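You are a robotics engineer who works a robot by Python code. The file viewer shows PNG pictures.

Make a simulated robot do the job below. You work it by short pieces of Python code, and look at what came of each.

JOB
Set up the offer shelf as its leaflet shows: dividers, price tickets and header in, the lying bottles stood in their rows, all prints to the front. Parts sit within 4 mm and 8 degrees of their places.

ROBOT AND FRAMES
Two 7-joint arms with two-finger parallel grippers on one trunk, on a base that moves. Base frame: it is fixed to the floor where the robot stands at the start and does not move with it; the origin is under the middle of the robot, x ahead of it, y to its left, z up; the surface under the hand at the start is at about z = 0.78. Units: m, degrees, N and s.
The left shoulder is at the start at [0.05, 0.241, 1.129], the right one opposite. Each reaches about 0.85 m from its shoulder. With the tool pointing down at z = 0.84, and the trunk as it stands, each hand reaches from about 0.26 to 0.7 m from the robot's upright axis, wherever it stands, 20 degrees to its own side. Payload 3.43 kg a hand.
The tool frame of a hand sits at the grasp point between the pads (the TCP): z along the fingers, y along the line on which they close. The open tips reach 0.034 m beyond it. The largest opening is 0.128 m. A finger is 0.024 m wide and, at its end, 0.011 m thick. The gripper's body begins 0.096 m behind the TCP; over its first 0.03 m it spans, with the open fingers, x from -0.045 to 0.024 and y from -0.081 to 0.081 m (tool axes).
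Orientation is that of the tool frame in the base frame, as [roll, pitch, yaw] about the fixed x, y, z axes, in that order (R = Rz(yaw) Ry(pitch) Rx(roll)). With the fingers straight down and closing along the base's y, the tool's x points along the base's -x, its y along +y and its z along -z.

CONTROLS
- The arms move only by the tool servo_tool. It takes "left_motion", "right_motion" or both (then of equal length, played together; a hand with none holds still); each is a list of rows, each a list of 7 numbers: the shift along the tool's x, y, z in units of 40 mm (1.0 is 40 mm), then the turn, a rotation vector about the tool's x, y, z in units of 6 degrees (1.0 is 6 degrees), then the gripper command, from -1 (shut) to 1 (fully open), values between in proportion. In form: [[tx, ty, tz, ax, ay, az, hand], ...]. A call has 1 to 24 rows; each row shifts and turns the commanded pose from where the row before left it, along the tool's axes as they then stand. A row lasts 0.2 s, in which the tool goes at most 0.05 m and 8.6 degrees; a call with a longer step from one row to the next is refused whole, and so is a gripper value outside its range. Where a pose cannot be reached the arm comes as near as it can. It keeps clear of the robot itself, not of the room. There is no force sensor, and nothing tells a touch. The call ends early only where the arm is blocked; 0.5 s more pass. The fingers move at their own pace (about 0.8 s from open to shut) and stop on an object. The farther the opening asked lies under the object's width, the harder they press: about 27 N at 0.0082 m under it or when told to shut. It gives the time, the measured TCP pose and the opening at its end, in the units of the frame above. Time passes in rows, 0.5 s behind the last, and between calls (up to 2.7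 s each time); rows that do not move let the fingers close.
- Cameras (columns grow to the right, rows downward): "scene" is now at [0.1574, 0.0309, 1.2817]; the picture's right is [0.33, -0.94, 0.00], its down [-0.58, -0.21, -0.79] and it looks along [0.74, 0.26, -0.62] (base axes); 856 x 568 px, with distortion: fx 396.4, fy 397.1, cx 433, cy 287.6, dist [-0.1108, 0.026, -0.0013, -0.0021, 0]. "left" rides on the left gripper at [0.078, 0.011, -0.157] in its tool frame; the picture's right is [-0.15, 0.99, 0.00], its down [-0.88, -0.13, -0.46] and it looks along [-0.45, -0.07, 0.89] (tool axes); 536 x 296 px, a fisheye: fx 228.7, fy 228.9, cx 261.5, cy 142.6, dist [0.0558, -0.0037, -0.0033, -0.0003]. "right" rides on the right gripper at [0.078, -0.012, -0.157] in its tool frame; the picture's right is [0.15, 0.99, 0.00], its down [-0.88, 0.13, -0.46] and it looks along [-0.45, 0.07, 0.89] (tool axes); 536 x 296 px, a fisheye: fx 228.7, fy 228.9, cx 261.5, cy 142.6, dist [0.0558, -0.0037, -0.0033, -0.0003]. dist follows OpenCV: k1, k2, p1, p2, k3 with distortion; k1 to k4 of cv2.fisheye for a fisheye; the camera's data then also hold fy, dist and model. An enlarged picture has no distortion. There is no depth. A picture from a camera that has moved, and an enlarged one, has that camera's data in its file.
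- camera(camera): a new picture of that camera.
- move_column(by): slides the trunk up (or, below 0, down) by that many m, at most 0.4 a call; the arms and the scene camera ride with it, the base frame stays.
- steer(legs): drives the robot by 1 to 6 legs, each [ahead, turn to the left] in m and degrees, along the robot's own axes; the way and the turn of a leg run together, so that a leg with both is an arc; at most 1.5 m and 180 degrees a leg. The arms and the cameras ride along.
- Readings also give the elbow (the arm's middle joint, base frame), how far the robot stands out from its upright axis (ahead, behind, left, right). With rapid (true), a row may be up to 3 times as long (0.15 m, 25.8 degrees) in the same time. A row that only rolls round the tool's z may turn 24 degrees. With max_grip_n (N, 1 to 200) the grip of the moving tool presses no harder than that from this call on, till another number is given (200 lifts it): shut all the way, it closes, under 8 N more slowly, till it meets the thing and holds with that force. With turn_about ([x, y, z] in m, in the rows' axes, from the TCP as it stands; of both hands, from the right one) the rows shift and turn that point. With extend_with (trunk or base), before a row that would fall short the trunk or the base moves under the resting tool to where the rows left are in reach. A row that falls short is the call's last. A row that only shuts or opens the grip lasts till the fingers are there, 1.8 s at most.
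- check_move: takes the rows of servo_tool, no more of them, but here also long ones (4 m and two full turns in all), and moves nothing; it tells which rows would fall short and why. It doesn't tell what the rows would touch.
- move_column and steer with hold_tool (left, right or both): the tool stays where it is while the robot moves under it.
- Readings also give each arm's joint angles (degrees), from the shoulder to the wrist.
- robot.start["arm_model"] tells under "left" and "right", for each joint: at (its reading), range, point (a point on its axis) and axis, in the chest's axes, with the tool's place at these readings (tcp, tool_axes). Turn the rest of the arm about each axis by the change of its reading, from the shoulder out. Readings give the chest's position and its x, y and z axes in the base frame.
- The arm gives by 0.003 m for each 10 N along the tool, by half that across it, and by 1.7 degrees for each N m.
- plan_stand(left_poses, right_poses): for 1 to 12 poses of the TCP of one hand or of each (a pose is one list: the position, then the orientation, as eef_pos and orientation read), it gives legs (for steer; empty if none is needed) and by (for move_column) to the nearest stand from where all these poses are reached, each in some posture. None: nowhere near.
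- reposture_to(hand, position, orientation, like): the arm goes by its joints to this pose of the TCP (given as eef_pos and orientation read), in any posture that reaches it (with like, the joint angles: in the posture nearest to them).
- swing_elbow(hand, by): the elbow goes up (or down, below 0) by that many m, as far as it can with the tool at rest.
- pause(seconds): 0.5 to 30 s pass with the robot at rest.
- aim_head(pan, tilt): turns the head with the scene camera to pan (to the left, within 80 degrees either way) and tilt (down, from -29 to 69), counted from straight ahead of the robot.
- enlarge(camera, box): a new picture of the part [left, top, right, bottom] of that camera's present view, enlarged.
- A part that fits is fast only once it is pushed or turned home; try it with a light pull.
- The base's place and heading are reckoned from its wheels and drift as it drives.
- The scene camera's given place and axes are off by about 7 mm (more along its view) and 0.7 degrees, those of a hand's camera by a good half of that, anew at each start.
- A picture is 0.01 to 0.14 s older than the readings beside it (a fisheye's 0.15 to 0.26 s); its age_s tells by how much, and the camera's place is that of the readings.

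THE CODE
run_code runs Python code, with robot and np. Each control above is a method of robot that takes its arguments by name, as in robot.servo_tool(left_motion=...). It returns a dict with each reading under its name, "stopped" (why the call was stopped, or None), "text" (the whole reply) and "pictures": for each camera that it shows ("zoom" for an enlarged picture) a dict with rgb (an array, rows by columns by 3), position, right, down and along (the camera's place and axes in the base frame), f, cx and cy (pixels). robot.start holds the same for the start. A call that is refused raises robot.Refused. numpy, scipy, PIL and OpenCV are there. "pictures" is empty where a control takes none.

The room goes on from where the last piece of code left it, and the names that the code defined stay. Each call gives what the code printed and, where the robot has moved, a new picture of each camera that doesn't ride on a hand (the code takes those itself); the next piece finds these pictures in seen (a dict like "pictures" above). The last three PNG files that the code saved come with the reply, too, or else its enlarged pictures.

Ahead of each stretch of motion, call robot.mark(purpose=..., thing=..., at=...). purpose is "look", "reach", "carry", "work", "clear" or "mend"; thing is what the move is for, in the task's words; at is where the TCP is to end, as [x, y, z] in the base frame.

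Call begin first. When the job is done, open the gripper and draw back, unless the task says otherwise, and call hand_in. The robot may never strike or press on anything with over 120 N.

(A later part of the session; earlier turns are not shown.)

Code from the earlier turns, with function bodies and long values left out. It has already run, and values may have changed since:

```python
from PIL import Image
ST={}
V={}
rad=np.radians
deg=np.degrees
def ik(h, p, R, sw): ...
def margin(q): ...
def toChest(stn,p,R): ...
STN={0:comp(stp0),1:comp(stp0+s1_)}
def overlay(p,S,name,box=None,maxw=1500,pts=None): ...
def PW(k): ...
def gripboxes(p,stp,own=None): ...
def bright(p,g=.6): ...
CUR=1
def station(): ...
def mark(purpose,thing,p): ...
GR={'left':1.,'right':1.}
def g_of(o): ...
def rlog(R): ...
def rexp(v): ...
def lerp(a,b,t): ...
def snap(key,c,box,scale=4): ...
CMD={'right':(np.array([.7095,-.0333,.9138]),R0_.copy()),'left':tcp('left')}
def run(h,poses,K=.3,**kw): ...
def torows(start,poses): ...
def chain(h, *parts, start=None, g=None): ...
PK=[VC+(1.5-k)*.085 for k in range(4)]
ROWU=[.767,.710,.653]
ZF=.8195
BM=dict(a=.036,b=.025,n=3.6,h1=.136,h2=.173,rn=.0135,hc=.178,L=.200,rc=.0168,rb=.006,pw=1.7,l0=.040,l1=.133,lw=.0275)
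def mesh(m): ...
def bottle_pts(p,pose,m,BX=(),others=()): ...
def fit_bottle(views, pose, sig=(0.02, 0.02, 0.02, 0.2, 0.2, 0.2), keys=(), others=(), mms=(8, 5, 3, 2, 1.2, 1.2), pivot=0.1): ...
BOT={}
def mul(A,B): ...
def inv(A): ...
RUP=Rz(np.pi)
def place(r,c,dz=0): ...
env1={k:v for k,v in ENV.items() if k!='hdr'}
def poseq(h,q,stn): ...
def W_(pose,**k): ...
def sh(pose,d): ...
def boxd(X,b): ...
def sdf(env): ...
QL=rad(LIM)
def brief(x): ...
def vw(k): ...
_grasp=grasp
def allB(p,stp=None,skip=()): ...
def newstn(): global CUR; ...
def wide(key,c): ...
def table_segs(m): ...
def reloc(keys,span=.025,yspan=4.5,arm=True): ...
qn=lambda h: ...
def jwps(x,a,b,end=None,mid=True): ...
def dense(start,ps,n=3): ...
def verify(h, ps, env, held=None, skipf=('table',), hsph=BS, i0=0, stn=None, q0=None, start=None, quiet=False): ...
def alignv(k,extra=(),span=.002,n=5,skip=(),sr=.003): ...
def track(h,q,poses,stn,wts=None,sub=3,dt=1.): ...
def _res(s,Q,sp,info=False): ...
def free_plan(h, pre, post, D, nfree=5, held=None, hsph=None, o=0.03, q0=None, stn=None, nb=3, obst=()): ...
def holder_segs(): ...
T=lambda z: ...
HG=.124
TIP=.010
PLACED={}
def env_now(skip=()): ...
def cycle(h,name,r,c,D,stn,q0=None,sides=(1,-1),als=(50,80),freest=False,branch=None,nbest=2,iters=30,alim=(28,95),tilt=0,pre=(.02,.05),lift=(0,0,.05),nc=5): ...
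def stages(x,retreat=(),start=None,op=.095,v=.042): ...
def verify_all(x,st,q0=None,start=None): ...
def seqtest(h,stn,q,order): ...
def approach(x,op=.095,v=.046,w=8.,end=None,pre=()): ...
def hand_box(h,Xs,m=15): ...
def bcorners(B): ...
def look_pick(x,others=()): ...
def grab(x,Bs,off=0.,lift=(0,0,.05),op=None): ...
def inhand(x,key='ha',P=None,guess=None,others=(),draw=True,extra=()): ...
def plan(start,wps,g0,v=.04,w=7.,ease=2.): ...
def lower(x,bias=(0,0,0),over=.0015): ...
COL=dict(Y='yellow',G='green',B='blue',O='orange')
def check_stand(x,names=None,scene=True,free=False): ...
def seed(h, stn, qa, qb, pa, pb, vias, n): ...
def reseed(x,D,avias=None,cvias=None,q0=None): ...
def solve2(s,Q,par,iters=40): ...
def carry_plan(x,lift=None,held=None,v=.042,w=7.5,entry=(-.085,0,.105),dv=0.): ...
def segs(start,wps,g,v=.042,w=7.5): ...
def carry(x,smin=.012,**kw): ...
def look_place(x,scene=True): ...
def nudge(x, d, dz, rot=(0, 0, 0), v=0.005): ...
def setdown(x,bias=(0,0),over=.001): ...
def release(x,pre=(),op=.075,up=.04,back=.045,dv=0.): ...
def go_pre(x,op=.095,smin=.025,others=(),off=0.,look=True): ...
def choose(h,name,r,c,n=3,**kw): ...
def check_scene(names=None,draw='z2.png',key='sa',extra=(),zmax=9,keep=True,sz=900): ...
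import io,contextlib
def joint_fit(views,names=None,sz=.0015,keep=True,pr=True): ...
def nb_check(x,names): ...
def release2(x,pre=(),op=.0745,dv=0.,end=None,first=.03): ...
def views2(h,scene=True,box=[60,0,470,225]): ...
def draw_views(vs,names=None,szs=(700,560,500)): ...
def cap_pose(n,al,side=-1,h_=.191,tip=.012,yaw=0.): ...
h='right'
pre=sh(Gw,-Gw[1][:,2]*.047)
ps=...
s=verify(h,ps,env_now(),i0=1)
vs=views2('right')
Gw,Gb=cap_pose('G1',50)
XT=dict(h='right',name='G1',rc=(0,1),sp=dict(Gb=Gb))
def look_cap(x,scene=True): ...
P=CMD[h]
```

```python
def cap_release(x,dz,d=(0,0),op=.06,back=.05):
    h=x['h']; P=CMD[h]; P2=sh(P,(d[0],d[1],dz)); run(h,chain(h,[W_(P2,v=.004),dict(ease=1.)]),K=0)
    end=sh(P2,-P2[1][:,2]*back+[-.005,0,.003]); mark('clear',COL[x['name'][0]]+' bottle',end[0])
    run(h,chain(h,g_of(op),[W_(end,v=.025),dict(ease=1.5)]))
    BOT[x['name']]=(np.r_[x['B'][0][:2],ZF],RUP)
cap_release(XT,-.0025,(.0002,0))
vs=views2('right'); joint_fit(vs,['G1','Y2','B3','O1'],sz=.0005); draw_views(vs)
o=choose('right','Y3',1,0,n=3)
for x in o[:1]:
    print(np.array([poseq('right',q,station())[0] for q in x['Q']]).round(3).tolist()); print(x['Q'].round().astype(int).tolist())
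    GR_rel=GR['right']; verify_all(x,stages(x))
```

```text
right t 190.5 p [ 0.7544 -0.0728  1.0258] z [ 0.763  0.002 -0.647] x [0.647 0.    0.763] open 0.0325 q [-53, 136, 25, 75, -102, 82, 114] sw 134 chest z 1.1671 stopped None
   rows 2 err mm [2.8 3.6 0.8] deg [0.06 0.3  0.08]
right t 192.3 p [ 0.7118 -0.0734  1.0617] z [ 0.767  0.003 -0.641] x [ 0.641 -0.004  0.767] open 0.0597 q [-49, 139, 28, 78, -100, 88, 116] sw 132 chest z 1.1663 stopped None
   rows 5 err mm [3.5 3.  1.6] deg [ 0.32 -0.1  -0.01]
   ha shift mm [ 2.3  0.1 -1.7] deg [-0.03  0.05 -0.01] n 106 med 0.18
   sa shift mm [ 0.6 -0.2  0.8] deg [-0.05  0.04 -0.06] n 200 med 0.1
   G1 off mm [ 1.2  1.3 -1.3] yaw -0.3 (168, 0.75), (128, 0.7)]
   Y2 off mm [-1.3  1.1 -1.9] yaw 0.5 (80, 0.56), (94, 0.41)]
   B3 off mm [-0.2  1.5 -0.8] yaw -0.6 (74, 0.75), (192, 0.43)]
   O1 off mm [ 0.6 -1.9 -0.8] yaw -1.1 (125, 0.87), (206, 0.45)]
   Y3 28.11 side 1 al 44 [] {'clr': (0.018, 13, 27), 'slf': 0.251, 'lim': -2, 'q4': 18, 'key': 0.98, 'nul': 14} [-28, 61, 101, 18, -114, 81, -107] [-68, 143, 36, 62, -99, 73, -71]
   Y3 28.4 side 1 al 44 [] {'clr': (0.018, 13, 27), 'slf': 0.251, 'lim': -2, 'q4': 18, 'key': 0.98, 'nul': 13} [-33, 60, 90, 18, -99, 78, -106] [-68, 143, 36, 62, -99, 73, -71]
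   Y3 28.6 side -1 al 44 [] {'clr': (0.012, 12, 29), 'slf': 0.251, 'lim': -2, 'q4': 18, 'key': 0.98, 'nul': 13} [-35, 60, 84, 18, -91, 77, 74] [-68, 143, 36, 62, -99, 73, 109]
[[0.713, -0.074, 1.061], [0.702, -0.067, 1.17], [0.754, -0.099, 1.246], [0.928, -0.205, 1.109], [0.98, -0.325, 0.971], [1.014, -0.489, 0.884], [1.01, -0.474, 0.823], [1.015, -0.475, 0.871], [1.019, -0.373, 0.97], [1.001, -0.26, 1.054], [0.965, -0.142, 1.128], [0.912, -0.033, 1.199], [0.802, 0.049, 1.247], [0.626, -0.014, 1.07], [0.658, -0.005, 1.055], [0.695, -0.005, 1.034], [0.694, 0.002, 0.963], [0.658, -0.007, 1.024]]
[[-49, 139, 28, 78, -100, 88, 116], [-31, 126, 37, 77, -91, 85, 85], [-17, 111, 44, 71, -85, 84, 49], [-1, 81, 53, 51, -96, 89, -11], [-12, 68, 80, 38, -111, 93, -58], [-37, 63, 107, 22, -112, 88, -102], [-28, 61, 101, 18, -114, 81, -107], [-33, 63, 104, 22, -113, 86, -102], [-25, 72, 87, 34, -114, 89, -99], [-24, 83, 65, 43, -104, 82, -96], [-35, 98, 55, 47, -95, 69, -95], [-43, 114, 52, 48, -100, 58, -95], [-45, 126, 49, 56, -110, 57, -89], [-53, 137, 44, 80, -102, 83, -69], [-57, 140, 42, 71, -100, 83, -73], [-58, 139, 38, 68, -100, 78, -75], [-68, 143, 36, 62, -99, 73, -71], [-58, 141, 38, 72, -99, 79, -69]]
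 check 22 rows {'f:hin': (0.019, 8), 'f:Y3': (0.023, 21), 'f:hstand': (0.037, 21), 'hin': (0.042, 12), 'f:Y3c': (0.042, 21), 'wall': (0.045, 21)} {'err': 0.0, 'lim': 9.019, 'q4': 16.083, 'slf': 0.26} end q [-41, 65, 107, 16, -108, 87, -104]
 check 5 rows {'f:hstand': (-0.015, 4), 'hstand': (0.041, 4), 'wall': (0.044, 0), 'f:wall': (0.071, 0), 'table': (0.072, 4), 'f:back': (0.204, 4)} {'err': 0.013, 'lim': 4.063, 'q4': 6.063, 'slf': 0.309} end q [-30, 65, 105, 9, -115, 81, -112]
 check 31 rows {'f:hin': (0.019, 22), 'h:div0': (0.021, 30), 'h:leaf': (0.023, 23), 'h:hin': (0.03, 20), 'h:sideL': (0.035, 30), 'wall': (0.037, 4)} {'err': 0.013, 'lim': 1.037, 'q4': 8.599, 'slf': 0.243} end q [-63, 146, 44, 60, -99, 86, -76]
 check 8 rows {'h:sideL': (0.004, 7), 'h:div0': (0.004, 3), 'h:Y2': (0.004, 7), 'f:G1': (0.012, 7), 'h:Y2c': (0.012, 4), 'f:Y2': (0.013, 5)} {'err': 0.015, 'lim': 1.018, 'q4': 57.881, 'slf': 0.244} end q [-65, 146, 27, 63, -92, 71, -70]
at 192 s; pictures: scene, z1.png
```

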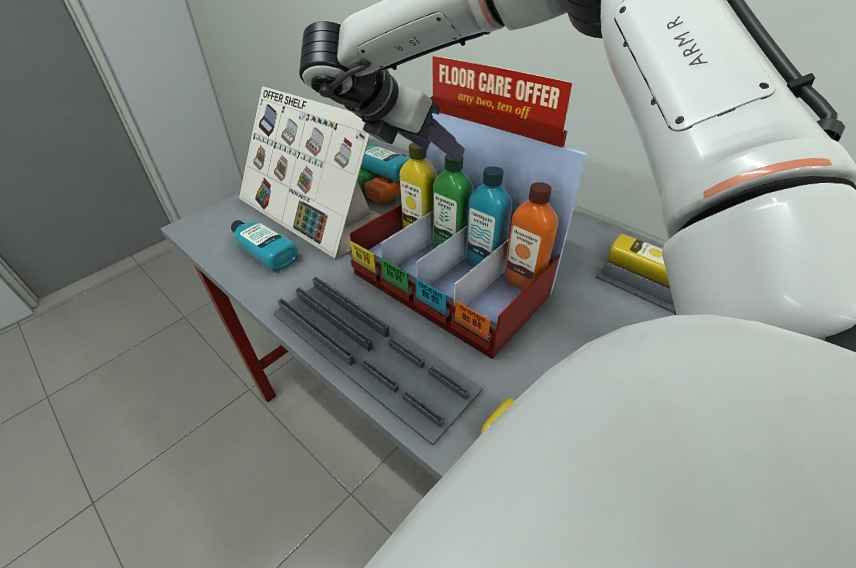

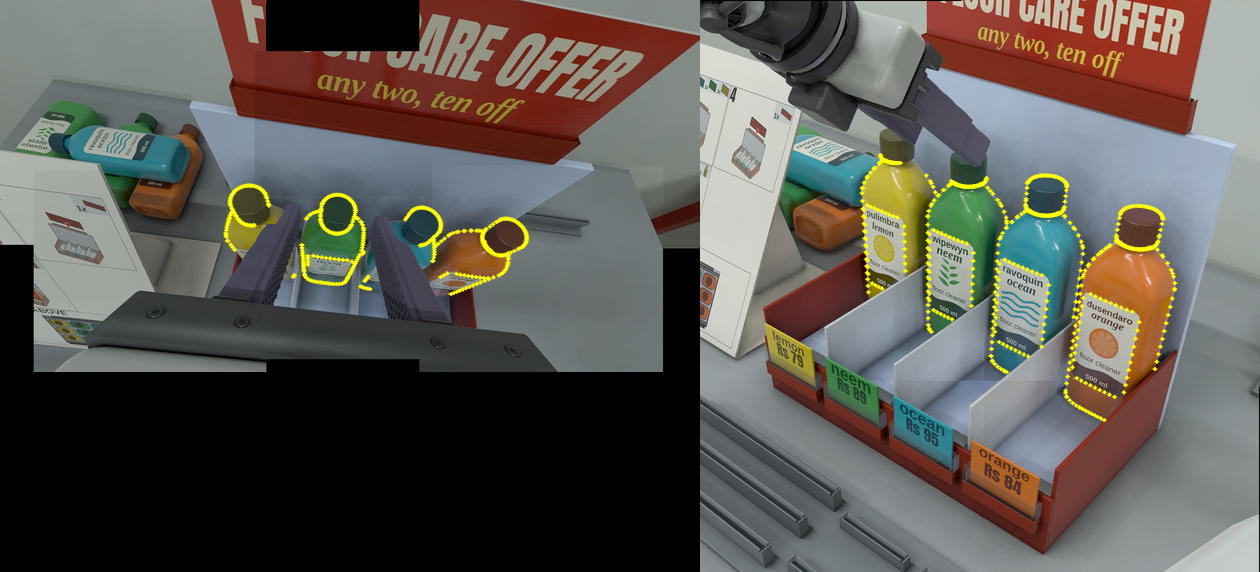

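```python
BOT['Y2']=(np.array([ROWU[0]-.002,PK[0]+.0005,ZF]),RUP)
for n in ('G1','B3','O1'): BOT[n]=(np.r_[BOT[n][0][:2],ZF],RUP)
D=sdf(env_now(('Y3',)))
qm=np.array([-26,125,7,123,-111,96,142.])
oo=cycle('right','Y3',1,0,D,station(),qm,tilt=8,nbest=2,sides=(-1,))
x=oo[0]; brief(x); print(np.array([poseq('right',q,station())[0] for q in x['Q']]).round(3).tolist()); print(x['Q'].round().astype(int).tolist())
Q=x['Q'].copy(); Q[0]=qn('right')
y=dict(x,**x['T'].solve(Q,x['par'],60)); brief(y); print(np.array([poseq('right',q,station())[0] for q in y['Q']]).round(3).tolist()); print(y['Q'].round().astype(int).tolist())
verify_all(y,stages(y))
```

```text
Y3 4.57 side -1 al 56 [] {'clr': (0.02, 13, 27), 'slf': 0.145, 'lim': 16, 'q4': 24, 'key': 0.14, 'nul': 3} [128, 115, -123, 24, -63, 69, 83] [100, 38, -127, 61, -121, 86, 114]
[[0.697, -0.243, 1.016], [0.752, -0.28, 1.2], [0.836, -0.343, 1.197], [0.912, -0.392, 1.106], [0.973, -0.444, 1.001], [1.014, -0.483, 0.89], [1.016, -0.472, 0.824], [1.017, -0.471, 0.874], [1.022, -0.346, 0.938], [1.005, -0.242, 1.037], [0.971, -0.156, 1.147], [0.914, -0.066, 1.227], [0.813, 0.023, 1.268], [0.612, 0.01, 1.066], [0.65, 0.007, 1.049], [0.69, 0.007, 1.027], [0.69, 0.007, 0.957], [0.65, 0.007, 1.017]]
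[[-26, 125, 7, 123, -111, 96, 142], [30, 124, -12, 120, -104, 98, 123], [55, 126, -33, 104, -95, 92, 119], [71, 126, -58, 86, -84, 82, 112], [87, 125, -82, 65, -72, 74, 101], [109, 119, -105, 38, -63, 71, 92], [128, 115, -123, 24, -63, 69, 83], [115, 116, -110, 33, -63, 70, 90], [114, 97, -112, 24, -65, 74, 86], [123, 80, -107, 25, -92, 80, 90], [130, 67, -112, 30, -106, 81, 92], [128, 55, -118, 37, -118, 78, 98], [125, 43, -124, 46, -129, 78, 104], [111, 32, -124, 65, -116, 99, 112], [110, 36, -125, 65, -118, 95, 110], [107, 39, -126, 63, -120, 90, 109], [100, 38, -127, 61, -121, 86, 114], [106, 36, -125, 65, -119, 94, 113]]
   Y3 5.08 side -1 al 56 [] {'clr': (0.02, 13, 27), 'slf': 0.174, 'lim': 16, 'q4': 25, 'key': 0.14, 'nul': 4} [129, 116, -121, 25, -65, 69, 84] [99, 38, -127, 61, -122, 86, 115]
[[0.713, -0.074, 1.061], [0.725, -0.188, 1.153], [0.798, -0.296, 1.2], [0.894, -0.364, 1.116], [0.966, -0.427, 1.005], [1.014, -0.483, 0.89], [1.016, -0.471, 0.824], [1.017, -0.471, 0.874], [1.024, -0.346, 0.939], [1.008, -0.241, 1.036], [0.975, -0.155, 1.145], [0.918, -0.067, 1.23], [0.813, 0.025, 1.267], [0.612, 0.01, 1.066], [0.65, 0.007, 1.049], [0.69, 0.007, 1.027], [0.69, 0.007, 0.957], [0.65, 0.007, 1.017]]
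[[-49, 139, 28, 78, -100, 88, 116], [-2, 115, 12, 115, -115, 98, 124], [59, 117, -30, 114, -106, 96, 117], [74, 124, -56, 92, -90, 83, 111], [89, 124, -81, 68, -75, 74, 101], [110, 119, -105, 38, -65, 71, 92], [129, 116, -121, 25, -65, 69, 84], [115, 117, -110, 33, -65, 71, 90], [115, 97, -112, 25, -67, 73, 86], [123, 81, -107, 25, -92, 79, 90], [129, 67, -112, 30, -106, 80, 92], [129, 55, -118, 37, -118, 77, 98], [125, 43, -123, 45, -129, 77, 105], [111, 32, -124, 66, -117, 99, 112], [109, 36, -125, 65, -118, 95, 110], [107, 39, -126, 63, -120, 91, 109], [99, 38, -127, 61, -122, 86, 115], [106, 36, -125, 65, -119, 94, 113]]
 check 21 rows {'f:Y3': (0.026, 20), 'f:hin': (0.029, 8), 'f:hstand': (0.04, 20), 'f:Y3c': (0.044, 20), 'f:holder': (0.047, 4), 'wall': (0.05, 20)} {'err': 0.0, 'lim': 3.135, 'q4': 37.474, 'slf': 0.26} end q [110, 119, -105, 37, -64, 71, 92]
 check 5 rows {'f:hstand': (-0.005, 4), 'wall': (0.048, 4), 'f:wall': (0.071, 4), 'hstand': (0.072, 4), 'table': (0.103, 4), 'f:back': (0.213, 4)} {'err': 0.0, 'lim': 22.457, 'q4': 24.457, 'slf': 0.3} end q [129, 115, -121, 24, -66, 69, 84]
 check 32 rows {'h:back': (0.014, 23), 'h:hin': (0.015, 23), 'h:Y2c': (0.015, 26), 'h:leaf': (0.016, 25), 'h:div0': (0.021, 31), 'f:hin': (0.024, 23)} {'err': 0.0, 'lim': 15.79, 'q4': 25.081, 'slf': 0.245} end q [109, 36, -124, 65, -119, 96, 110]
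 check 8 rows {'h:sideL': (0.004, 7), 'h:div0': (0.004, 3), 'h:Y2': (0.004, 7), 'f:Y2': (0.011, 5), 'h:Y2c': (0.012, 4), 'f:G1': (0.015, 5)} {'err': 0.0, 'lim': 18.356, 'q4': 60.677, 'slf': 0.251} end q [97, 39, -122, 61, -125, 88, 114]
at 192 s; pictures: none, as the robot has not moved
```

```python
print(env1['hstand'],BOT['Y3'])
ig,ie=y['ig'],y['ie']; stn=station(); res=[]
for cv in ([(.88,-.47,.99),(.70,-.42,1.04),(.60,-.2,1.07)],[(.85,-.46,1.03),(.66,-.33,1.07)]):
    Q=y['Q'].copy(); Q[1]=[-24,126,7,120,-110,96,138]; Q[2]=[45,124,-30,122,-100,96,125]; Q[3]=[80,126,-70,100,-88,84,112]; Q[4]=[98,123,-90,68,-74,74,100]
    z=reseed(dict(y,Q=Q),D,None,cv); res.append(z); brief(z); print(np.array([poseq('right',q,stn)[0] for q in z['Q']]).round(3).tolist()); print(z['Q'].round().astype(int).tolist())
    verify_all(z,stages(z,op=.088))
```

```text
(array([[1., 0., 0.],
       [0., 1., 0.],
       [0., 0., 1.]]), array([ 0.9425, -0.479 ,  0.795 ]), array([0.0225, 0.141 , 0.015 ])) (array([ 1.0175, -0.334 ,  0.8051]), array([[-0.0099, -0.9999,  0.014 ],
       [-0.0066, -0.014 , -0.9999],
       [ 0.9999, -0.01  , -0.0064]]))
   Y3 5.26 side -1 al 55 [] {'clr': (0.018, 12, 27), 'slf': 0.152, 'lim': 14, 'q4': 23, 'key': 0.14, 'nul': 11} [131, 116, -120, 23, -67, 70, 82] [97, 39, -121, 61, -125, 88, 113]
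[[0.713, -0.074, 1.061], [0.721, -0.19, 1.092], [0.736, -0.321, 1.127], [0.841, -0.403, 1.11], [0.95, -0.461, 1.014], [1.014, -0.484, 0.89], [1.016, -0.472, 0.824], [1.016, -0.472, 0.874], [0.85, -0.453, 0.9], [0.696, -0.413, 0.918], [0.612, -0.332, 0.961], [0.589, -0.176, 0.989], [0.577, -0.047, 1.044], [0.606, 0.009, 1.064], [0.651, 0.007, 1.049], [0.69, 0.007, 1.027], [0.691, 0.007, 0.957], [0.651, 0.007, 1.017]]
[[-49, 139, 28, 78, -100, 88, 116], [-9, 112, 14, 111, -109, 96, 119], [58, 119, -35, 120, -93, 99, 122], [71, 128, -54, 96, -81, 93, 114], [88, 127, -79, 68, -73, 81, 100], [112, 119, -104, 37, -66, 72, 92], [131, 116, -120, 23, -67, 70, 82], [118, 118, -108, 34, -68, 71, 90], [107, 125, -102, 65, -67, 93, 83], [103, 129, -101, 103, -71, 94, 85], [107, 118, -98, 118, -72, 90, 95], [107, 87, -98, 105, -82, 85, 110], [110, 56, -102, 85, -102, 94, 119], [108, 35, -116, 67, -120, 101, 111], [107, 37, -119, 65, -122, 98, 108], [105, 40, -120, 63, -124, 92, 107], [97, 39, -121, 61, -125, 88, 113], [104, 37, -119, 65, -123, 96, 111]]
 check 20 rows {'f:Y3': (0.024, 19), 'f:hin': (0.034, 7), 'f:back': (0.038, 9), 'f:holder': (0.039, 8), 'f:hstand': (0.04, 19), 'f:Y3c': (0.042, 19)} {'err': 0.0, 'lim': 3.044, 'q4': 36.4, 'slf': 0.26} end q [112, 119, -104, 36, -66, 72, 91]
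 check 5 rows {'f:hstand': (-0.002, 4), 'wall': (0.048, 4), 'hstand': (0.071, 4), 'f:wall': (0.074, 4), 'table': (0.101, 4), 'f:back': (0.216, 4)} {'err': 0.0, 'lim': 20.344, 'q4': 22.344, 'slf': 0.3} end q [131, 115, -122, 22, -65, 70, 82]
 check 33 rows {'h:div0': (0.015, 28), 'h:hstand': (0.023, 4), 'h:back': (0.031, 7), 'h:sideR': (0.032, 7), 'f:hstand': (0.033, 4), 'h:tick': (0.033, 27)} {'err': 0.0, 'lim': 14.98, 'q4': 23.058, 'slf': 0.248} end q [109, 36, -123, 65, -119, 96, 109]
 check 8 rows {'h:sideL': (0.004, 7), 'h:div0': (0.004, 3), 'h:Y2': (0.004, 7), 'f:Y2': (0.011, 5), 'h:Y2c': (0.012, 4), 'f:G1': (0.015, 5)} {'err': 0.0, 'lim': 17.049, 'q4': 60.555, 'slf': 0.254} end q [98, 39, -122, 61, -124, 87, 113]
   Y3 5.25 side -1 al 55 [] {'clr': (0.019, 12, 27), 'slf': 0.149, 'lim': 13, 'q4': 23, 'key': 0.13, 'nul': 11} [131, 115, -120, 23, -67, 70, 82] [96, 40, -118, 61, -127, 89, 112]
[[0.713, -0.074, 1.061], [0.719, -0.191, 1.093], [0.735, -0.325, 1.123], [0.843, -0.402, 1.103], [0.951, -0.459, 1.008], [1.014, -0.484, 0.89], [1.016, -0.472, 0.824], [1.016, -0.472, 0.874], [0.841, -0.456, 0.903], [0.684, -0.412, 0.934], [0.62, -0.314, 0.977], [0.599, -0.164, 0.998], [0.587, -0.04, 1.041], [0.608, 0.01, 1.063], [0.651, 0.007, 1.049], [0.69, 0.007, 1.027], [0.691, 0.007, 0.957], [0.651, 0.007, 1.017]]
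[[-49, 139, 28, 78, -100, 88, 116], [-9, 111, 14, 112, -109, 96, 120], [58, 119, -36, 121, -92, 98, 124], [71, 128, -56, 97, -81, 91, 115], [88, 127, -80, 68, -73, 79, 101], [112, 119, -104, 37, -65, 72, 91], [131, 115, -120, 23, -67, 70, 82], [117, 118, -108, 34, -67, 71, 90], [104, 125, -101, 67, -67, 94, 86], [101, 129, -97, 107, -70, 95, 92], [105, 114, -94, 114, -71, 90, 104], [104, 84, -94, 102, -85, 88, 118], [107, 56, -99, 85, -106, 95, 123], [106, 35, -113, 67, -123, 102, 110], [105, 38, -115, 65, -125, 99, 107], [103, 41, -117, 63, -126, 94, 106], [96, 40, -118, 61, -127, 89, 112], [102, 38, -116, 65, -125, 97, 110]]
 check 20 rows {'f:Y3': (0.024, 19), 'f:back': (0.034, 9), 'f:hin': (0.035, 7), 'f:holder': (0.039, 8), 'f:hstand': (0.04, 19), 'f:Y3c': (0.042, 19)} {'err': 0.0, 'lim': 3.148, 'q4': 36.27, 'slf': 0.26} end q [112, 119, -104, 36, -65, 72, 91]
 check 5 rows {'f:hstand': (-0.002, 4), 'wall': (0.048, 4), 'hstand': (0.07, 4), 'f:wall': (0.074, 3), 'table': (0.1, 4), 'f:back': (0.216, 4)} {'err': 0.0, 'lim': 20.074, 'q4': 22.074, 'slf': 0.3} end q [131, 115, -122, 22, -64, 70, 82]
 check 32 rows {'h:div0': (0.014, 27), 'h:hstand': (0.023, 4), 'h:tick': (0.029, 26), 'h:back': (0.031, 7), 'h:sideL': (0.033, 27), 'h:sideR': (0.033, 7)} {'err': 0.0, 'lim': 14.132, 'q4': 22.811, 'slf': 0.25} end q [108, 37, -120, 65, -121, 97, 109]
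 check 8 rows {'h:sideL': (0.004, 7), 'h:div0': (0.004, 3), 'h:Y2': (0.004, 7), 'f:Y2': (0.011, 5), 'h:Y2c': (0.012, 4), 'f:G1': (0.015, 5)} {'err': 0.0, 'lim': 15.993, 'q4': 60.538, 'slf': 0.255} end q [97, 39, -120, 61, -125, 88, 112]
at 192 s; pictures: none, as the robot has not moved
```

```python
X=res[1]; h='right'; K=X['sp']['keys']; ig=X['ig']
S=segs(CMD[h],[dict(w_,g=g_of(.088)) for w_ in jwps(X,0,ig-1,K[ig-1][:2])],GR[h],.044,8.); print([len(s) for s in S])
for (q,e),p in zip(track(h,qn(h),S[0],station()),S[0]): print(q.round().astype(int).tolist(),p[0].round(3),round(margin(q)))
print(deg(QL).round())
r=robot.check_move(right_motion=torows(CMD[h],S[0])); print(r['text'][:700])
```

```text
[19]
[-47, 137, 28, 82, -101, 89, 117] [ 0.713 -0.085  1.065] 10
[-40, 131, 26, 88, -103, 91, 118] [ 0.726 -0.112  1.078] 16
[-28, 121, 23, 98, -107, 94, 119] [ 0.735 -0.152  1.092] 21
[-11, 109, 18, 110, -111, 100, 120] [ 0.724 -0.193  1.098] 15
[9, 98, 12, 115, -115, 112, 117] [ 0.729 -0.232  1.117] 3
[43, 104, -20, 118, -106, 109, 121] [ 0.735 -0.272  1.128] 6
[53, 115, -31, 120, -96, 101, 124] [ 0.737 -0.307  1.125] 14
[59, 121, -39, 118, -91, 96, 123] [ 0.751 -0.333  1.121] 19
[62, 124, -44, 112, -87, 94, 120] [ 0.779 -0.351  1.118] 21
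[66, 127, -49, 105, -84, 92, 118] [ 0.807 -0.371  1.112] 20
[69, 128, -55, 99, -81, 90, 115] [ 0.835 -0.393  1.103] 19
[74, 129, -61, 92, -79, 87, 112] [ 0.865 -0.411  1.086] 18
[79, 128, -68, 83, -76, 84, 108] [ 0.897 -0.425  1.061] 19
[83, 128, -75, 76, -74, 81, 104] [ 0.926 -0.442  1.034] 19
[89, 127, -81, 67, -72, 78, 101] [ 0.952 -0.458  1.002] 20
[95, 125, -89, 58, -69, 76, 98] [ 0.975 -0.467  0.966] 22
[102, 122, -96, 48, -66, 73, 95] [ 0.995 -0.475  0.928] 25
[108, 120, -103, 40, -65, 72, 92] [ 1.009 -0.481  0.899] 27
[111, 119, -105, 36, -64, 72, 91] [ 1.014 -0.484  0.89 ] 28
[[ -66.  170.]
 [ -23.  147.]
 [-147.  147.]
 [   2.  144.]
 [-164.  164.]
 [-115.  115.]
 [-172.  172.]]
every row is in reach
at 192 s; pictures: scene
```

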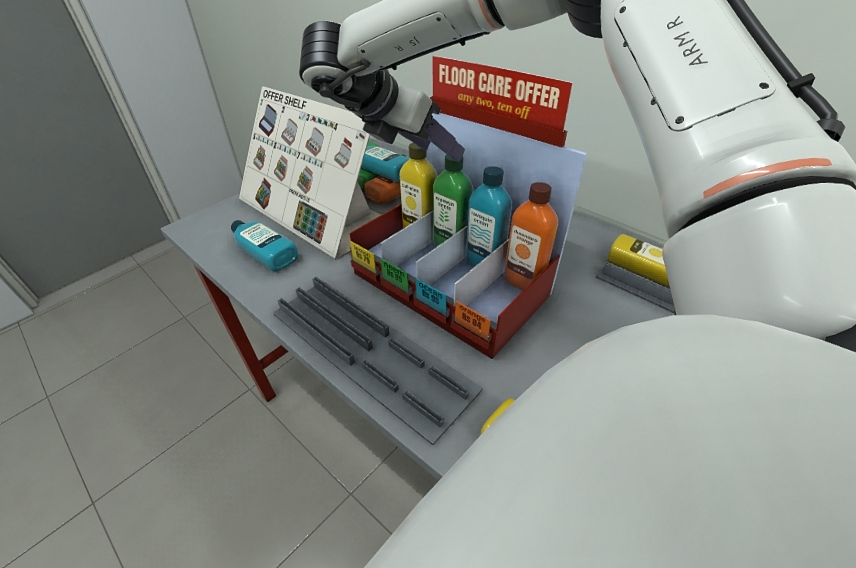

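```python
pre=K[ig-1][:2]; R0=CMD[h][1]; cands=[]
def rot_at(t,Ra=None,Rb=None): return lerp((np.zeros(3),R0),(np.zeros(3),pre[1]),t)[1]
import itertools
for (u1,z1),(u2,z2),t1,t2,t3 in itertools.product([(.70,1.06),(.685,1.055),(.70,1.08)],[(.70,1.06),(.73,1.06),(.70,1.03),(.73,1.03)],[0,.1],[.15,.3,.45],[.6,.75]):
    w=[W_((np.array([u1,-.23,z1]),rot_at(t1)),b=.07),W_((np.array([u2,-.385,z2]),rot_at(t2)),b=.07),W_((np.array([.90,-.46,1.0]),rot_at(t3)),b=.08),W_(pre,v=.035)]
    ps=plan(CMD[h],[dict(a,g=g_of(.088)) for a in w],GR[h],.044,8.); tr=track(h,qn(h),ps,station(),sub=2); Qs=np.array([qn(h)]+[q for q,e in tr])
    cands.append((np.abs(np.diff(Qs,axis=0)).max(),min(margin(q) for q in Qs),max(e for q,e in tr),len(ps),(u1,z1,u2,z2,t1,t2,t3),ps,Qs))
cands=[c for c in cands if c[2]<.001]; cands.sort(key=lambda c:c[0]-1.5*min(c[1],10))
for c in cands[:5]: print(np.round(c[:4],3),c[4],c[6][-1].round()); verify(h,c[5],env_now(),i0=2)
```

```text
[21.441  4.459  0.    22.   ] (0.7, 1.08, 0.7, 1.03, 0.1, 0.15, 0.75) [ 108.  119. -107.   36.  -59.   70.   90.]
 check 22 rows {'f:Y3': (0.024, 21), 'f:O1c': (0.025, 6), 'f:G1c': (0.032, 2), 'f:B3c': (0.032, 2), 'f:hstand': (0.04, 21), 'f:Y3c': (0.042, 21)} {'err': 0.0, 'lim': 4.333, 'q4': 36.27, 'slf': 0.213} end q [112, 119, -104, 36, -65, 72, 91]
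[23.954  5.377  0.    22.   ] (0.7, 1.06, 0.73, 1.03, 0, 0.15, 0.75) [ 107.  118. -107.   36.  -58.   70.   90.]
 check 22 rows {'f:O1c': (0.009, 6), 'f:Y3': (0.024, 21), 'f:B3c': (0.026, 4), 'f:G1c': (0.028, 2), 'f:hstand': (0.04, 21), 'f:Y3c': (0.042, 21)} {'err': 0.0, 'lim': 7.158, 'q4': 36.27, 'slf': 0.229} end q [111, 119, -105, 36, -64, 72, 91]
[22.919  4.6    0.    21.   ] (0.685, 1.055, 0.7, 1.06, 0.1, 0.15, 0.6) [ 109.  119. -107.   36.  -60.   71.   90.]
 check 21 rows {'f:Y3': (0.024, 20), 'f:B3c': (0.03, 2), 'f:G1c': (0.031, 2), 'f:O1c': (0.033, 6), 'f:hstand': (0.04, 20), 'f:Y3c': (0.042, 20)} {'err': 0.0, 'lim': 4.6, 'q4': 36.27, 'slf': 0.212} end q [112, 119, -104, 36, -65, 72, 91]
[24.146  4.921  0.    21.   ] (0.685, 1.055, 0.73, 1.03, 0, 0.15, 0.6) [ 106.  118. -108.   36.  -56.   70.   89.]
 check 21 rows {'f:O1c': (0.01, 6), 'f:Y3': (0.024, 20), 'f:B3c': (0.03, 2), 'f:G1c': (0.031, 2), 'f:hstand': (0.04, 20), 'f:O1': (0.042, 7)} {'err': 0.0, 'lim': 6.514, 'q4': 36.27, 'slf': 0.223} end q [109, 119, -106, 36, -60, 71, 90]
[23.074  4.091  0.    22.   ] (0.7, 1.08, 0.73, 1.03, 0, 0.15, 0.75) [ 108.  119. -107.   36.  -58.   70.   90.]
 check 22 rows {'f:O1c': (0.012, 6), 'f:Y3': (0.024, 21), 'f:B3c': (0.031, 2), 'f:G1c': (0.032, 2), 'f:hstand': (0.04, 21), 'f:Y3c': (0.042, 21)} {'err': 0.0, 'lim': 7.253, 'q4': 36.27, 'slf': 0.229} end q [111, 119, -105, 36, -64, 72, 91]
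at 192 s; pictures: none, as the robot has not moved
```

```python
w=[W_((np.array([.685,-.23,1.062]),rot_at(.1)),b=.07),W_((np.array([.70,-.385,1.06]),rot_at(.15)),b=.07),W_((np.array([.90,-.46,1.0]),rot_at(.6)),b=.08),W_(sh(pre,(0,0,.004)),v=.033)]
ps=plan(CMD[h],[dict(a,g=g_of(.088)) for a in w],GR[h],.042,8.); s=verify(h,ps,env_now(),i0=2); assert s>.024 and len(ps)<=24
mark('reach','yellow bottle',K[ig][0]); run(h,ps)
Bs=look_pick(X)
snap('hb','right',[60,0,470,260],3); p=PW('hb')
G_,c_,hh=env1['hstand']; segs_={'a':((.965,-.62,.783),(.965,-.338,.783)),'b':((.9425,-.62,.81),(.9425,-.338,.81))}
overlay(bright(p,.7),segs_,'z2.png',None,800)
_=check_scene(draw=None,keep=False)
```

```text
check 21 rows {'f:Y3': (0.028, 20), 'f:B3c': (0.031, 2), 'f:G1c': (0.032, 2), 'f:O1c': (0.036, 6), 'f:hstand': (0.044, 20), 'f:Y3c': (0.045, 20)} {'err': 0.0, 'lim': 4.959, 'q4': 36.698, 'slf': 0.211} end q [111, 119, -104, 37, -65, 72, 91]
right t 197.0 p [ 1.0163 -0.4823  0.8944] z [ 0.11   0.583 -0.805] x [ 0.1   -0.812 -0.575] open 0.0876 q [105, 117, -109, 34, -54, 71, 88] sw 93 chest z 1.1657 stopped None
   rows 21 err mm [2.1 1.3 0.7] deg [0.06 0.08 0.24]
 bottle bottom [ 1.0202 -0.3329  0.8045] cap [ 1.022  -0.5219  0.8058] axis [ 0.009 -1.     0.007] label [-0.006  0.007  1.   ] [(208, 0.38)]
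  seen minus known mm [2.2 1.  1.1] yaw [-0.76  0.2  -0.26]
   sa shift mm [ 0.6 -0.6  0.4] deg [-0.02  0.02 -0.04] n 248 med 0.08
   G1 off mm [-0.8 -0.  -0.2] yaw -0.3 (174, 0.4)]
   B3 off mm [-1.2  0.9 -0.4] yaw -0.6 (191, 0.42)]
   Y2 off mm [-5.2 -2.3  0.1] yaw 0.2 (165, 0.64)]
   O1 off mm [-0.1 -2.3 -0.4] yaw -1.1 (203, 0.38)]
at 197 s; pictures: scene, z1.png, z2.png
```

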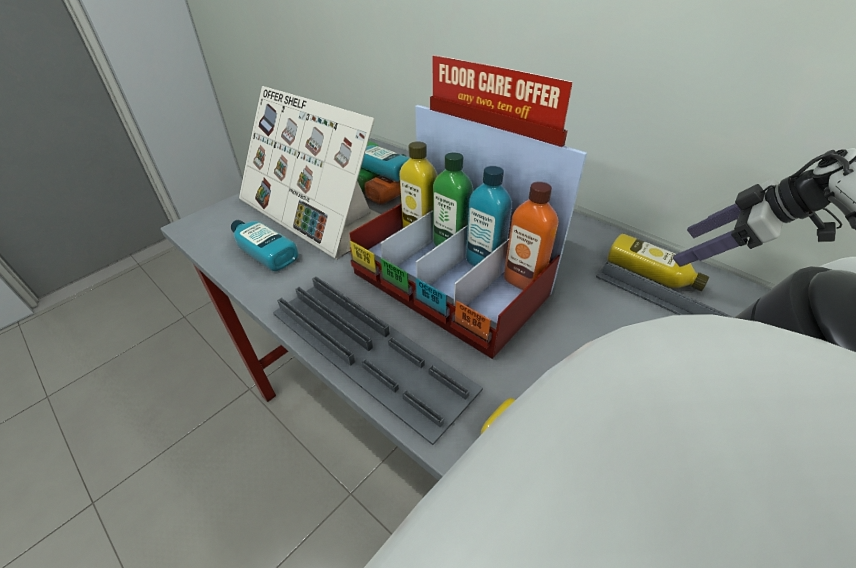

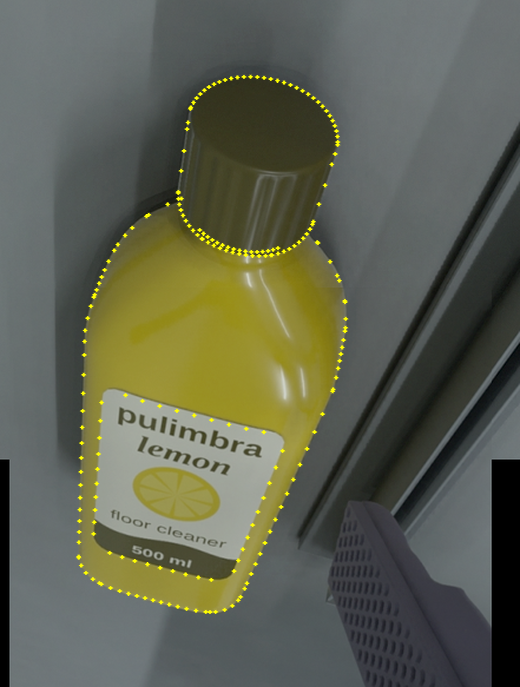

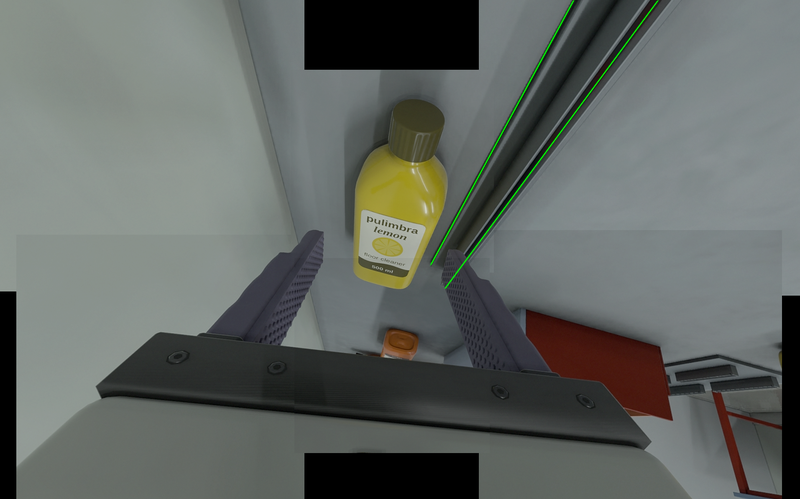

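```python
BOT['Y3']=Bs
Bg=(Bs[0]+[0,0,.0015],Bs[1])
ps=grab(X,Bg,-.002); print([p[0].round(3).tolist() for p in ps]); verify(h,[(p,R,g_of(.088)) for p,R,g in ps],env_now(('Y3',)))
run(h,ps)
snap('ha','right',[110,0,420,225],3); B=inhand(X,'ha')
```

```text
[[1.017, -0.481, 0.888], [1.018, -0.478, 0.87], [1.019, -0.475, 0.851], [1.02, -0.472, 0.833], [1.021, -0.471, 0.826], [1.021, -0.471, 0.826]]
 check 6 rows {'f:hstand': (0.002, 4), 'wall': (0.043, 4), 'f:wall': (0.07, 3), 'hstand': (0.074, 4), 'table': (0.105, 4), 'f:back': (0.218, 5)} {'err': 0.0, 'lim': 14.63, 'q4': 16.63, 'slf': 0.304} end q [133, 112, -128, 17, -61, 71, 80]
right t 199.4 p [ 1.0213 -0.471   0.8259] z [ 0.113  0.573 -0.812] x [ 0.093 -0.82  -0.565] open 0.0735 q [135, 110, -134, 13, -56, 71, 78] sw 89 chest z 1.1657 stopped None
   rows 6 err mm [ 0.6 -0.4 -0.5] deg [ 0.1  -0.04  0.11]
 bottle bottom [ 1.0192 -0.3329  0.8034] cap [ 1.0268 -0.5217  0.8052] axis [ 0.04  -0.999  0.009] label [0.006 0.01  1.   ] [(177, 0.34)]
  in hand: grip point shift mm [-1.8 -0.2 -0.4] turn deg [ 1.65  0.24 -0.77]
at 199 s; pictures: scene, z1.png
```

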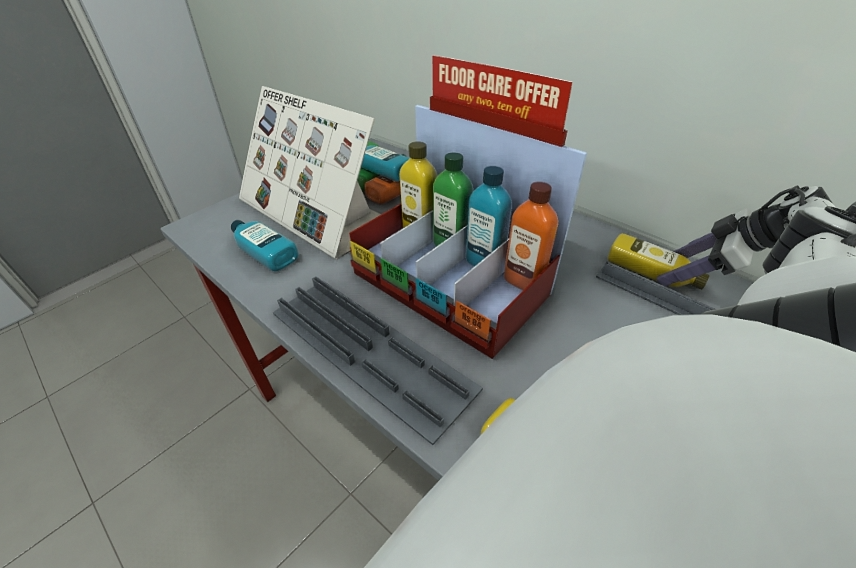

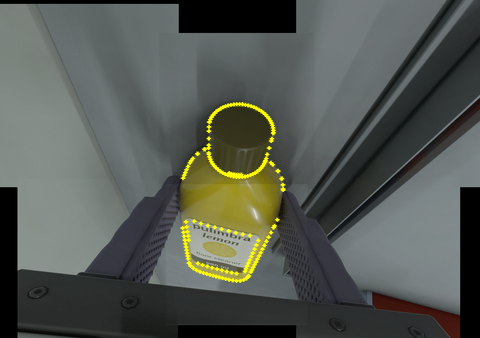

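```python
mark('carry','yellow bottle',mul(place(1,0),X['sp']['Gb'])[0])
ps=chain(h,[W_(sh(CMD[h],(-.008,0,.062)),v=.022),dict(ease=1.5)])
verify(h,[(p,R,g_of(.072)) for p,R,g in ps],env_now(('Y3',)),X['held'],i0=1)
run(h,ps)
snap('ha','right',[110,0,420,225],3)
g0=inv(_grasp('body',deg(X['par'][0]),-1,0 if ST['right_opening']<.0715 else 8,HG,TIP))
B=inhand(X,'ha',guess=g0)
```

```text
check 5 rows {'h:table': (0.01, 1), 'f:hstand': (0.011, 1), 'h:hstand': (0.017, 1), 'wall': (0.045, 1), 'f:wall': (0.079, 1), 'hstand': (0.086, 1)} {'err': 0.0, 'lim': 16.02, 'q4': 18.02, 'slf': 0.302} end q [106, 118, -108, 38, -58, 69, 92]
right t 201.4 p [ 1.0143 -0.4685  0.8877] z [ 0.115  0.571 -0.813] x [ 0.091 -0.821 -0.564] open 0.0714 q [104, 117, -109, 38, -54, 68, 91] sw 95 chest z 1.1642 stopped None
   rows 5 err mm [ 1.5  2.3 -0.6] deg [-0.03 -0.04 -0.12]
 bottle bottom [ 1.0224 -0.3342  0.8899] cap [ 1.0142 -0.521   0.862 ] axis [-0.044 -0.988 -0.148] label [-0.119 -0.142  0.983] [(59, 0.83)]
  in hand: grip point shift mm [3.4 0.1 2. ] turn deg [-3.51 -8.68  6.25]
at 201 s; pictures: scene, z1.png
```

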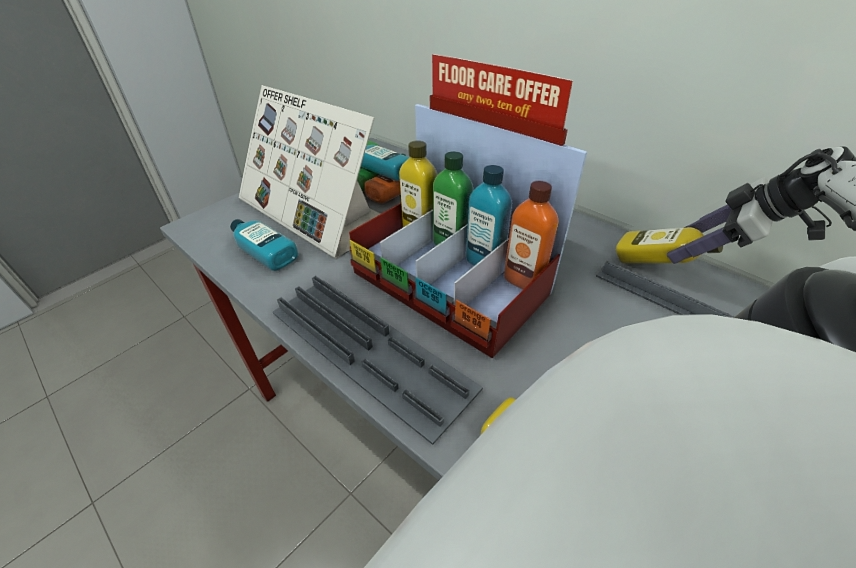

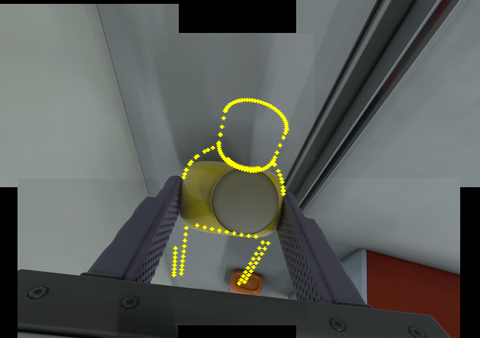

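```python
snap('sa','scene',[570,160,800,330],5); Psc=PW('sa'); Pha=PW('ha'); gbh=gripboxes(V['ha'],STN[CUR]); gbs=gripboxes(V['sa'],STN[CUR])
T_=Pha['tool']; outs=[]
for dal in (20,25,30,35):
    for tl in (0,5):
        g0=inv(_grasp('body',deg(X['par'][0])-dal,-1,tl,HG,TIP)); B0=mul(T_,g0); f=io.StringIO()
        with contextlib.redirect_stdout(f): B=fit_bottle([(Pha,gbh),(Psc,gbs)],B0,(.005,.002,.005,.08,.1,.1),mms=(8,5,3,2,1.2,1.2),pivot=HG)
        print(dal,tl,f.getvalue().strip()); outs.append(B)
B=outs[4]
ims=[overlay(bright(p,.75),{},None,None,600,pts=bottle_pts(p,B,BM,bx)[1]) for p,bx in ((Pha,gbh),(Psc,gbs))]
Image.fromarray(np.hstack([np.pad(i,((0,max(j.shape[0] for j in ims)-i.shape[0]),(0,0),(0,0))) for i in ims])).save('z1.png')
```

```text
20 0 bottle bottom [ 1.0298 -0.3468  0.808 ] cap [ 1.0093 -0.5111  0.8992] axis [-0.108 -0.869  0.482] label [-0.011  0.486  0.874] [(83, 1.57), (55, 0.85)]
20 5 bottle bottom [ 1.0346 -0.3464  0.8054] cap [ 1.0092 -0.5091  0.8981] axis [-0.135 -0.861  0.491] label [-0.017  0.497  0.868] [(87, 1.04), (57, 1.4)]
25 0 bottle bottom [ 1.0336 -0.3509  0.7986] cap [ 1.0093 -0.5092  0.8989] axis [-0.129 -0.838  0.531] label [-0.13   0.545  0.828] [(100, 0.28), (90, 0.56)]
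25 5 bottle bottom [ 1.0336 -0.3509  0.7986] cap [ 1.0093 -0.5092  0.8989] axis [-0.128 -0.838  0.531] label [-0.131  0.545  0.828] [(105, 0.29), (90, 0.54)]
30 0 bottle bottom [ 1.0336 -0.3509  0.7986] cap [ 1.0093 -0.5092  0.8989] axis [-0.128 -0.838  0.531] label [-0.131  0.545  0.828] [(105, 0.29), (90, 0.55)]
30 5 bottle bottom [ 1.0336 -0.3509  0.7986] cap [ 1.0093 -0.5092  0.8989] axis [-0.128 -0.838  0.531] label [-0.131  0.545  0.828] [(105, 0.29), (90, 0.52)]
35 0 bottle bottom [ 1.0336 -0.3509  0.7986] cap [ 1.0093 -0.5092  0.8989] axis [-0.128 -0.838  0.531] label [-0.131  0.545  0.828] [(105, 0.29), (90, 0.54)]
35 5 bottle bottom [ 1.0336 -0.3509  0.7986] cap [ 1.0093 -0.5092  0.8989] axis [-0.129 -0.838  0.531] label [-0.13   0.545  0.828] [(100, 0.28), (90, 0.56)]
at 201 s; pictures: z1.png
```

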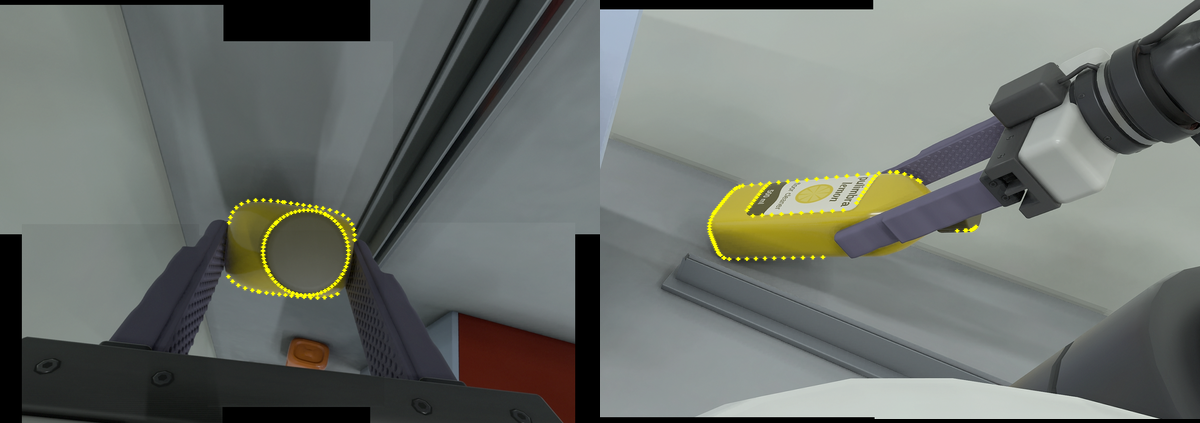

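```python
B=outs[4]; T_=Pha['tool']; held=mul(inv(T_),B); Gb=inv(held)
print('tool in bottle axes',Gb[0].round(4),'\n',Gb[1].round(3))
zt=Gb[1][:,2]; yt=Gb[1][:,1]; print('alpha',deg(np.arctan2(-zt[0],-zt[2])),'roll skew',deg(np.arcsin(yt[0])),'side skew',deg(np.arcsin(yt[2])),'tip centre',(Gb[0]+zt*.034).round(4))
stn=station()
def withal(Gb,dal):
    # tool turned about the closing axis through the grip point
    c=Gb[0]+Gb[1][:,2]*.024; y=Gb[1][:,1]*np.sign(Gb[1][1,1]); Rr=rexp(y*rad(dal)); return c+Rr@(Gb[0]-c),Rr@Gb[1]
for dal in (0,10,20,30):
    G2=withal(Gb,dal); zt=G2[1][:,2]; print('alpha %.0f'%deg(np.arctan2(-zt[0],-zt[2])))
    for d in ((0,0,0),(0,0,.07),(-.04,0,.092)):
        P=mul(sh(place(1,0),d),G2); c=[q for sw in range(80,160,5) for q in ik('right',*toChest(stn,*P),sw) if q[5]>0 and q[0]>0]
        c.sort(key=lambda q:-margin(q)); print('   ',d,[(q.round().astype(int).tolist(),round(margin(q))) for q in c[:1]])
```

```text
tool in bottle axes [ 0.0123 -0.0014  0.1483] 
 [[-0.926  0.004 -0.378]
 [-0.018  0.998  0.054]
 [ 0.377  0.057 -0.924]]
alpha 22.221610227820538 roll skew 0.223152139803584 side skew 3.259629415498935 tip centre [-0.0006  0.0004  0.1168]
alpha 22
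    (0, 0, 0) []
    (0, 0, 0.07) []
    (-0.04, 0, 0.092) [([101, 25, -83, 13, -121, 101, 76], 11)]
alpha 32
    (0, 0, 0) [([98, 32, -118, 31, -98, 87, 91], 28)]
    (0, 0, 0.07) [([104, 30, -120, 27, -97, 92, 85], 23)]
    (-0.04, 0, 0.092) [([109, 28, -126, 33, -91, 94, 90], 21)]
alpha 42
    (0, 0, 0) [([96, 32, -118, 39, -109, 88, 99], 27)]
    (0, 0, 0.07) [([104, 32, -120, 38, -107, 93, 94], 22)]
    (-0.04, 0, 0.092) [([108, 28, -125, 41, -101, 96, 98], 19)]
alpha 52
    (0, 0, 0) [([95, 30, -123, 42, -114, 90, 106], 24)]
    (0, 0, 0.07) [([103, 31, -125, 44, -112, 94, 101], 21)]
    (-0.04, 0, 0.092) [([108, 27, -130, 46, -106, 96, 104], 17)]
at 201 s; pictures: none, as the robot has not moved
```

```python
from scipy.spatial.transform import Rotation as Ro
B0=outs[4]; T0=Pha['tool']; Gb0=inv(mul(inv(T0),B0)); MS=mesh(BM).reshape(-1,3)
psi0,lam0,phi0=Ro.from_matrix(B0[1]).as_euler('ZXY',degrees=True); print(psi0,lam0,phi0,'lowest',(B0[0]+MS@B0[1].T)[:,2].min())
zlow0=(B0[0]+MS@B0[1].T)[:,2].min()
def arc(n,psi1,p,k,dal,t1,du,dv,phi1=0):
    out=[]
    for s in np.linspace(0,1,n+1)[1:]:
        t=s*s*(3-2*s)*.6+s*.4
        R=Ro.from_euler('ZXY',[psi0+(psi1-psi0)*t**p,lam0*(1-t**k),phi0+(phi1-phi0)*t],degrees=True).as_matrix(); b=B0[0]+[du*t,dv*t,0]; b[2]=zlow0-(MS@R.T)[:,2].min()
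        G=withal(Gb0,dal*min(1,t/t1)); out.append((*mul((b,R),G),-1,(b,R),G))
    return out
c=[]
for psi1,p,k,dal,t1,dv in itertools.product((160,180),(.6,1.,1.4),(1,2,3),(28,),(.5,.7,.9),(-.02,-.05)):
    a=arc(14,psi1,p,k,dal,t1,-.008,dv); ps=[x[:3] for x in a]; tr=track(h,qn(h),ps,stn,sub=2); Qs=np.array([qn(h)]+[q for q,e in tr])
    rot=[deg(np.linalg.norm(rlog(A[1].T@Bb[1]))) for A,Bb in zip([T0]+ps,ps)]
    c.append((round(Qs[:,3].min()),round(min(margin(q) for q in Qs)),round(max(e for q,e in tr),4),round(np.abs(np.diff(Qs,axis=0)).max()),round(sum(rot)),(psi1,p,k,dal,t1,dv)))
c.sort(key=lambda x:(x[2]>.001,-x[1],-x[0]))
for x in c[:12]: print(x)
print([x for x in c if x[5][4]==.5][:3],[x for x in c if x[5][4]==.7][:3])
```

```text
87.86055691605999 -10.368660213079389 -57.35284908329276 lowest 0.7779601231750453
(26, 24, np.float64(0.0), 15, 111, (160, 1.4, 3, 28, 0.5, -0.05))
(22, 20, np.float64(0.0), 16, 111, (160, 1.4, 3, 28, 0.5, -0.02))
(22, 20, np.float64(0.0), 14, 109, (160, 1.4, 3, 28, 0.7, -0.05))
(21, 19, np.float64(0.0), 14, 125, (180, 1.4, 3, 28, 0.5, -0.05))
(18, 16, np.float64(0.0), 15, 109, (160, 1.4, 3, 28, 0.7, -0.02))
(18, 16, np.float64(0.0), 13, 108, (160, 1.4, 3, 28, 0.9, -0.05))
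(18, 16, np.float64(0.0001), 14, 125, (180, 1.4, 3, 28, 0.5, -0.02))
(16, 14, np.float64(0.0001), 17, 112, (160, 1.4, 2, 28, 0.5, -0.05))
(9, 7, np.float64(0.0009), 16, 126, (180, 1.4, 2, 28, 0.5, -0.05))
(8, 6, np.float64(0.0002), 14, 108, (160, 1.4, 3, 28, 0.9, -0.02))
(8, 6, np.float64(0.0007), 16, 123, (180, 1.4, 3, 28, 0.7, -0.05))
(31, 29, np.float64(0.1074), 21, 123, (180, 0.6, 1, 28, 0.7, -0.05))
[(26, 24, np.float64(0.0), 15, 111, (160, 1.4, 3, 28, 0.5, -0.05)), (22, 20, np.float64(0.0), 16, 111, (160, 1.4, 3, 28, 0.5, -0.02)), (21, 19, np.float64(0.0), 14, 125, (180, 1.4, 3, 28, 0.5, -0.05))] [(22, 20, np.float64(0.0), 14, 109, (160, 1.4, 3, 28, 0.7, -0.05)), (18, 16, np.float64(0.0), 15, 109, (160, 1.4, 3, 28, 0.7, -0.02)), (8, 6, np.float64(0.0007), 16, 123, (180, 1.4, 3, 28, 0.7, -0.05))]
at 201 s; pictures: none, as the robot has not moved
```

```python
a=arc(16,160,1.4,3,28,.5,-.006,-.035); ps=[x[:3] for x in a]
rot=[deg(np.linalg.norm(rlog(A[1].T@Bb[1]))) for A,Bb in zip([T0]+ps,ps)]; print(np.round(rot,1))
CMD[h]=T0; E=env_now(('Y3',)); s=verify(h,[(p,R,g_of(.072)) for p,R,g in ps],E)
print('bottle to stand',min(boxd(x[3][0]+MS@x[3][1].T,env1['hstand']).min() for x in a).round(3),'end',ps[-1][0],ps[-1][1][:,2].round(2))
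if max(rot)>8.55:
    a=arc(int(np.ceil(16*max(rot)/8.4))+1,160,1.4,3,28,.5,-.006,-.035); ps=[x[:3] for x in a]; rot=[deg(np.linalg.norm(rlog(A[1].T@Bb[1]))) for A,Bb in zip([T0]+ps,ps)]; print(np.round(rot,1))
```

```text
[ 3.5  5.   6.2  7.3  8.3  9.1  9.8 10.2  7.3  7.5  7.6  7.3  6.9  6.2  5.1  3.8]
 check 16 rows {'back': (-0.03, 15), 'holder': (0.0, 15), 'hin': (0.005, 15), 'O1c': (0.028, 15), 'wall': (0.039, 5), 'f:hstand': (0.042, 0)} {'err': 0.0, 'lim': 21.039, 'q4': 23.039, 'slf': 0.305} end q [70, 98, -92, 75, -133, 78, 102]
bottle to stand 0.028 end [ 1.0076 -0.3775  0.9194] [ 0.71 -0.3  -0.64]
[2.6 3.4 4.2 4.9 5.5 6.1 6.6 7.1 7.4 7.7 6.6 5.7 5.8 5.8 5.7 5.5 5.2 4.8 4.3 3.6 2.7]
at 201 s; pictures: none, as the robot has not moved
```

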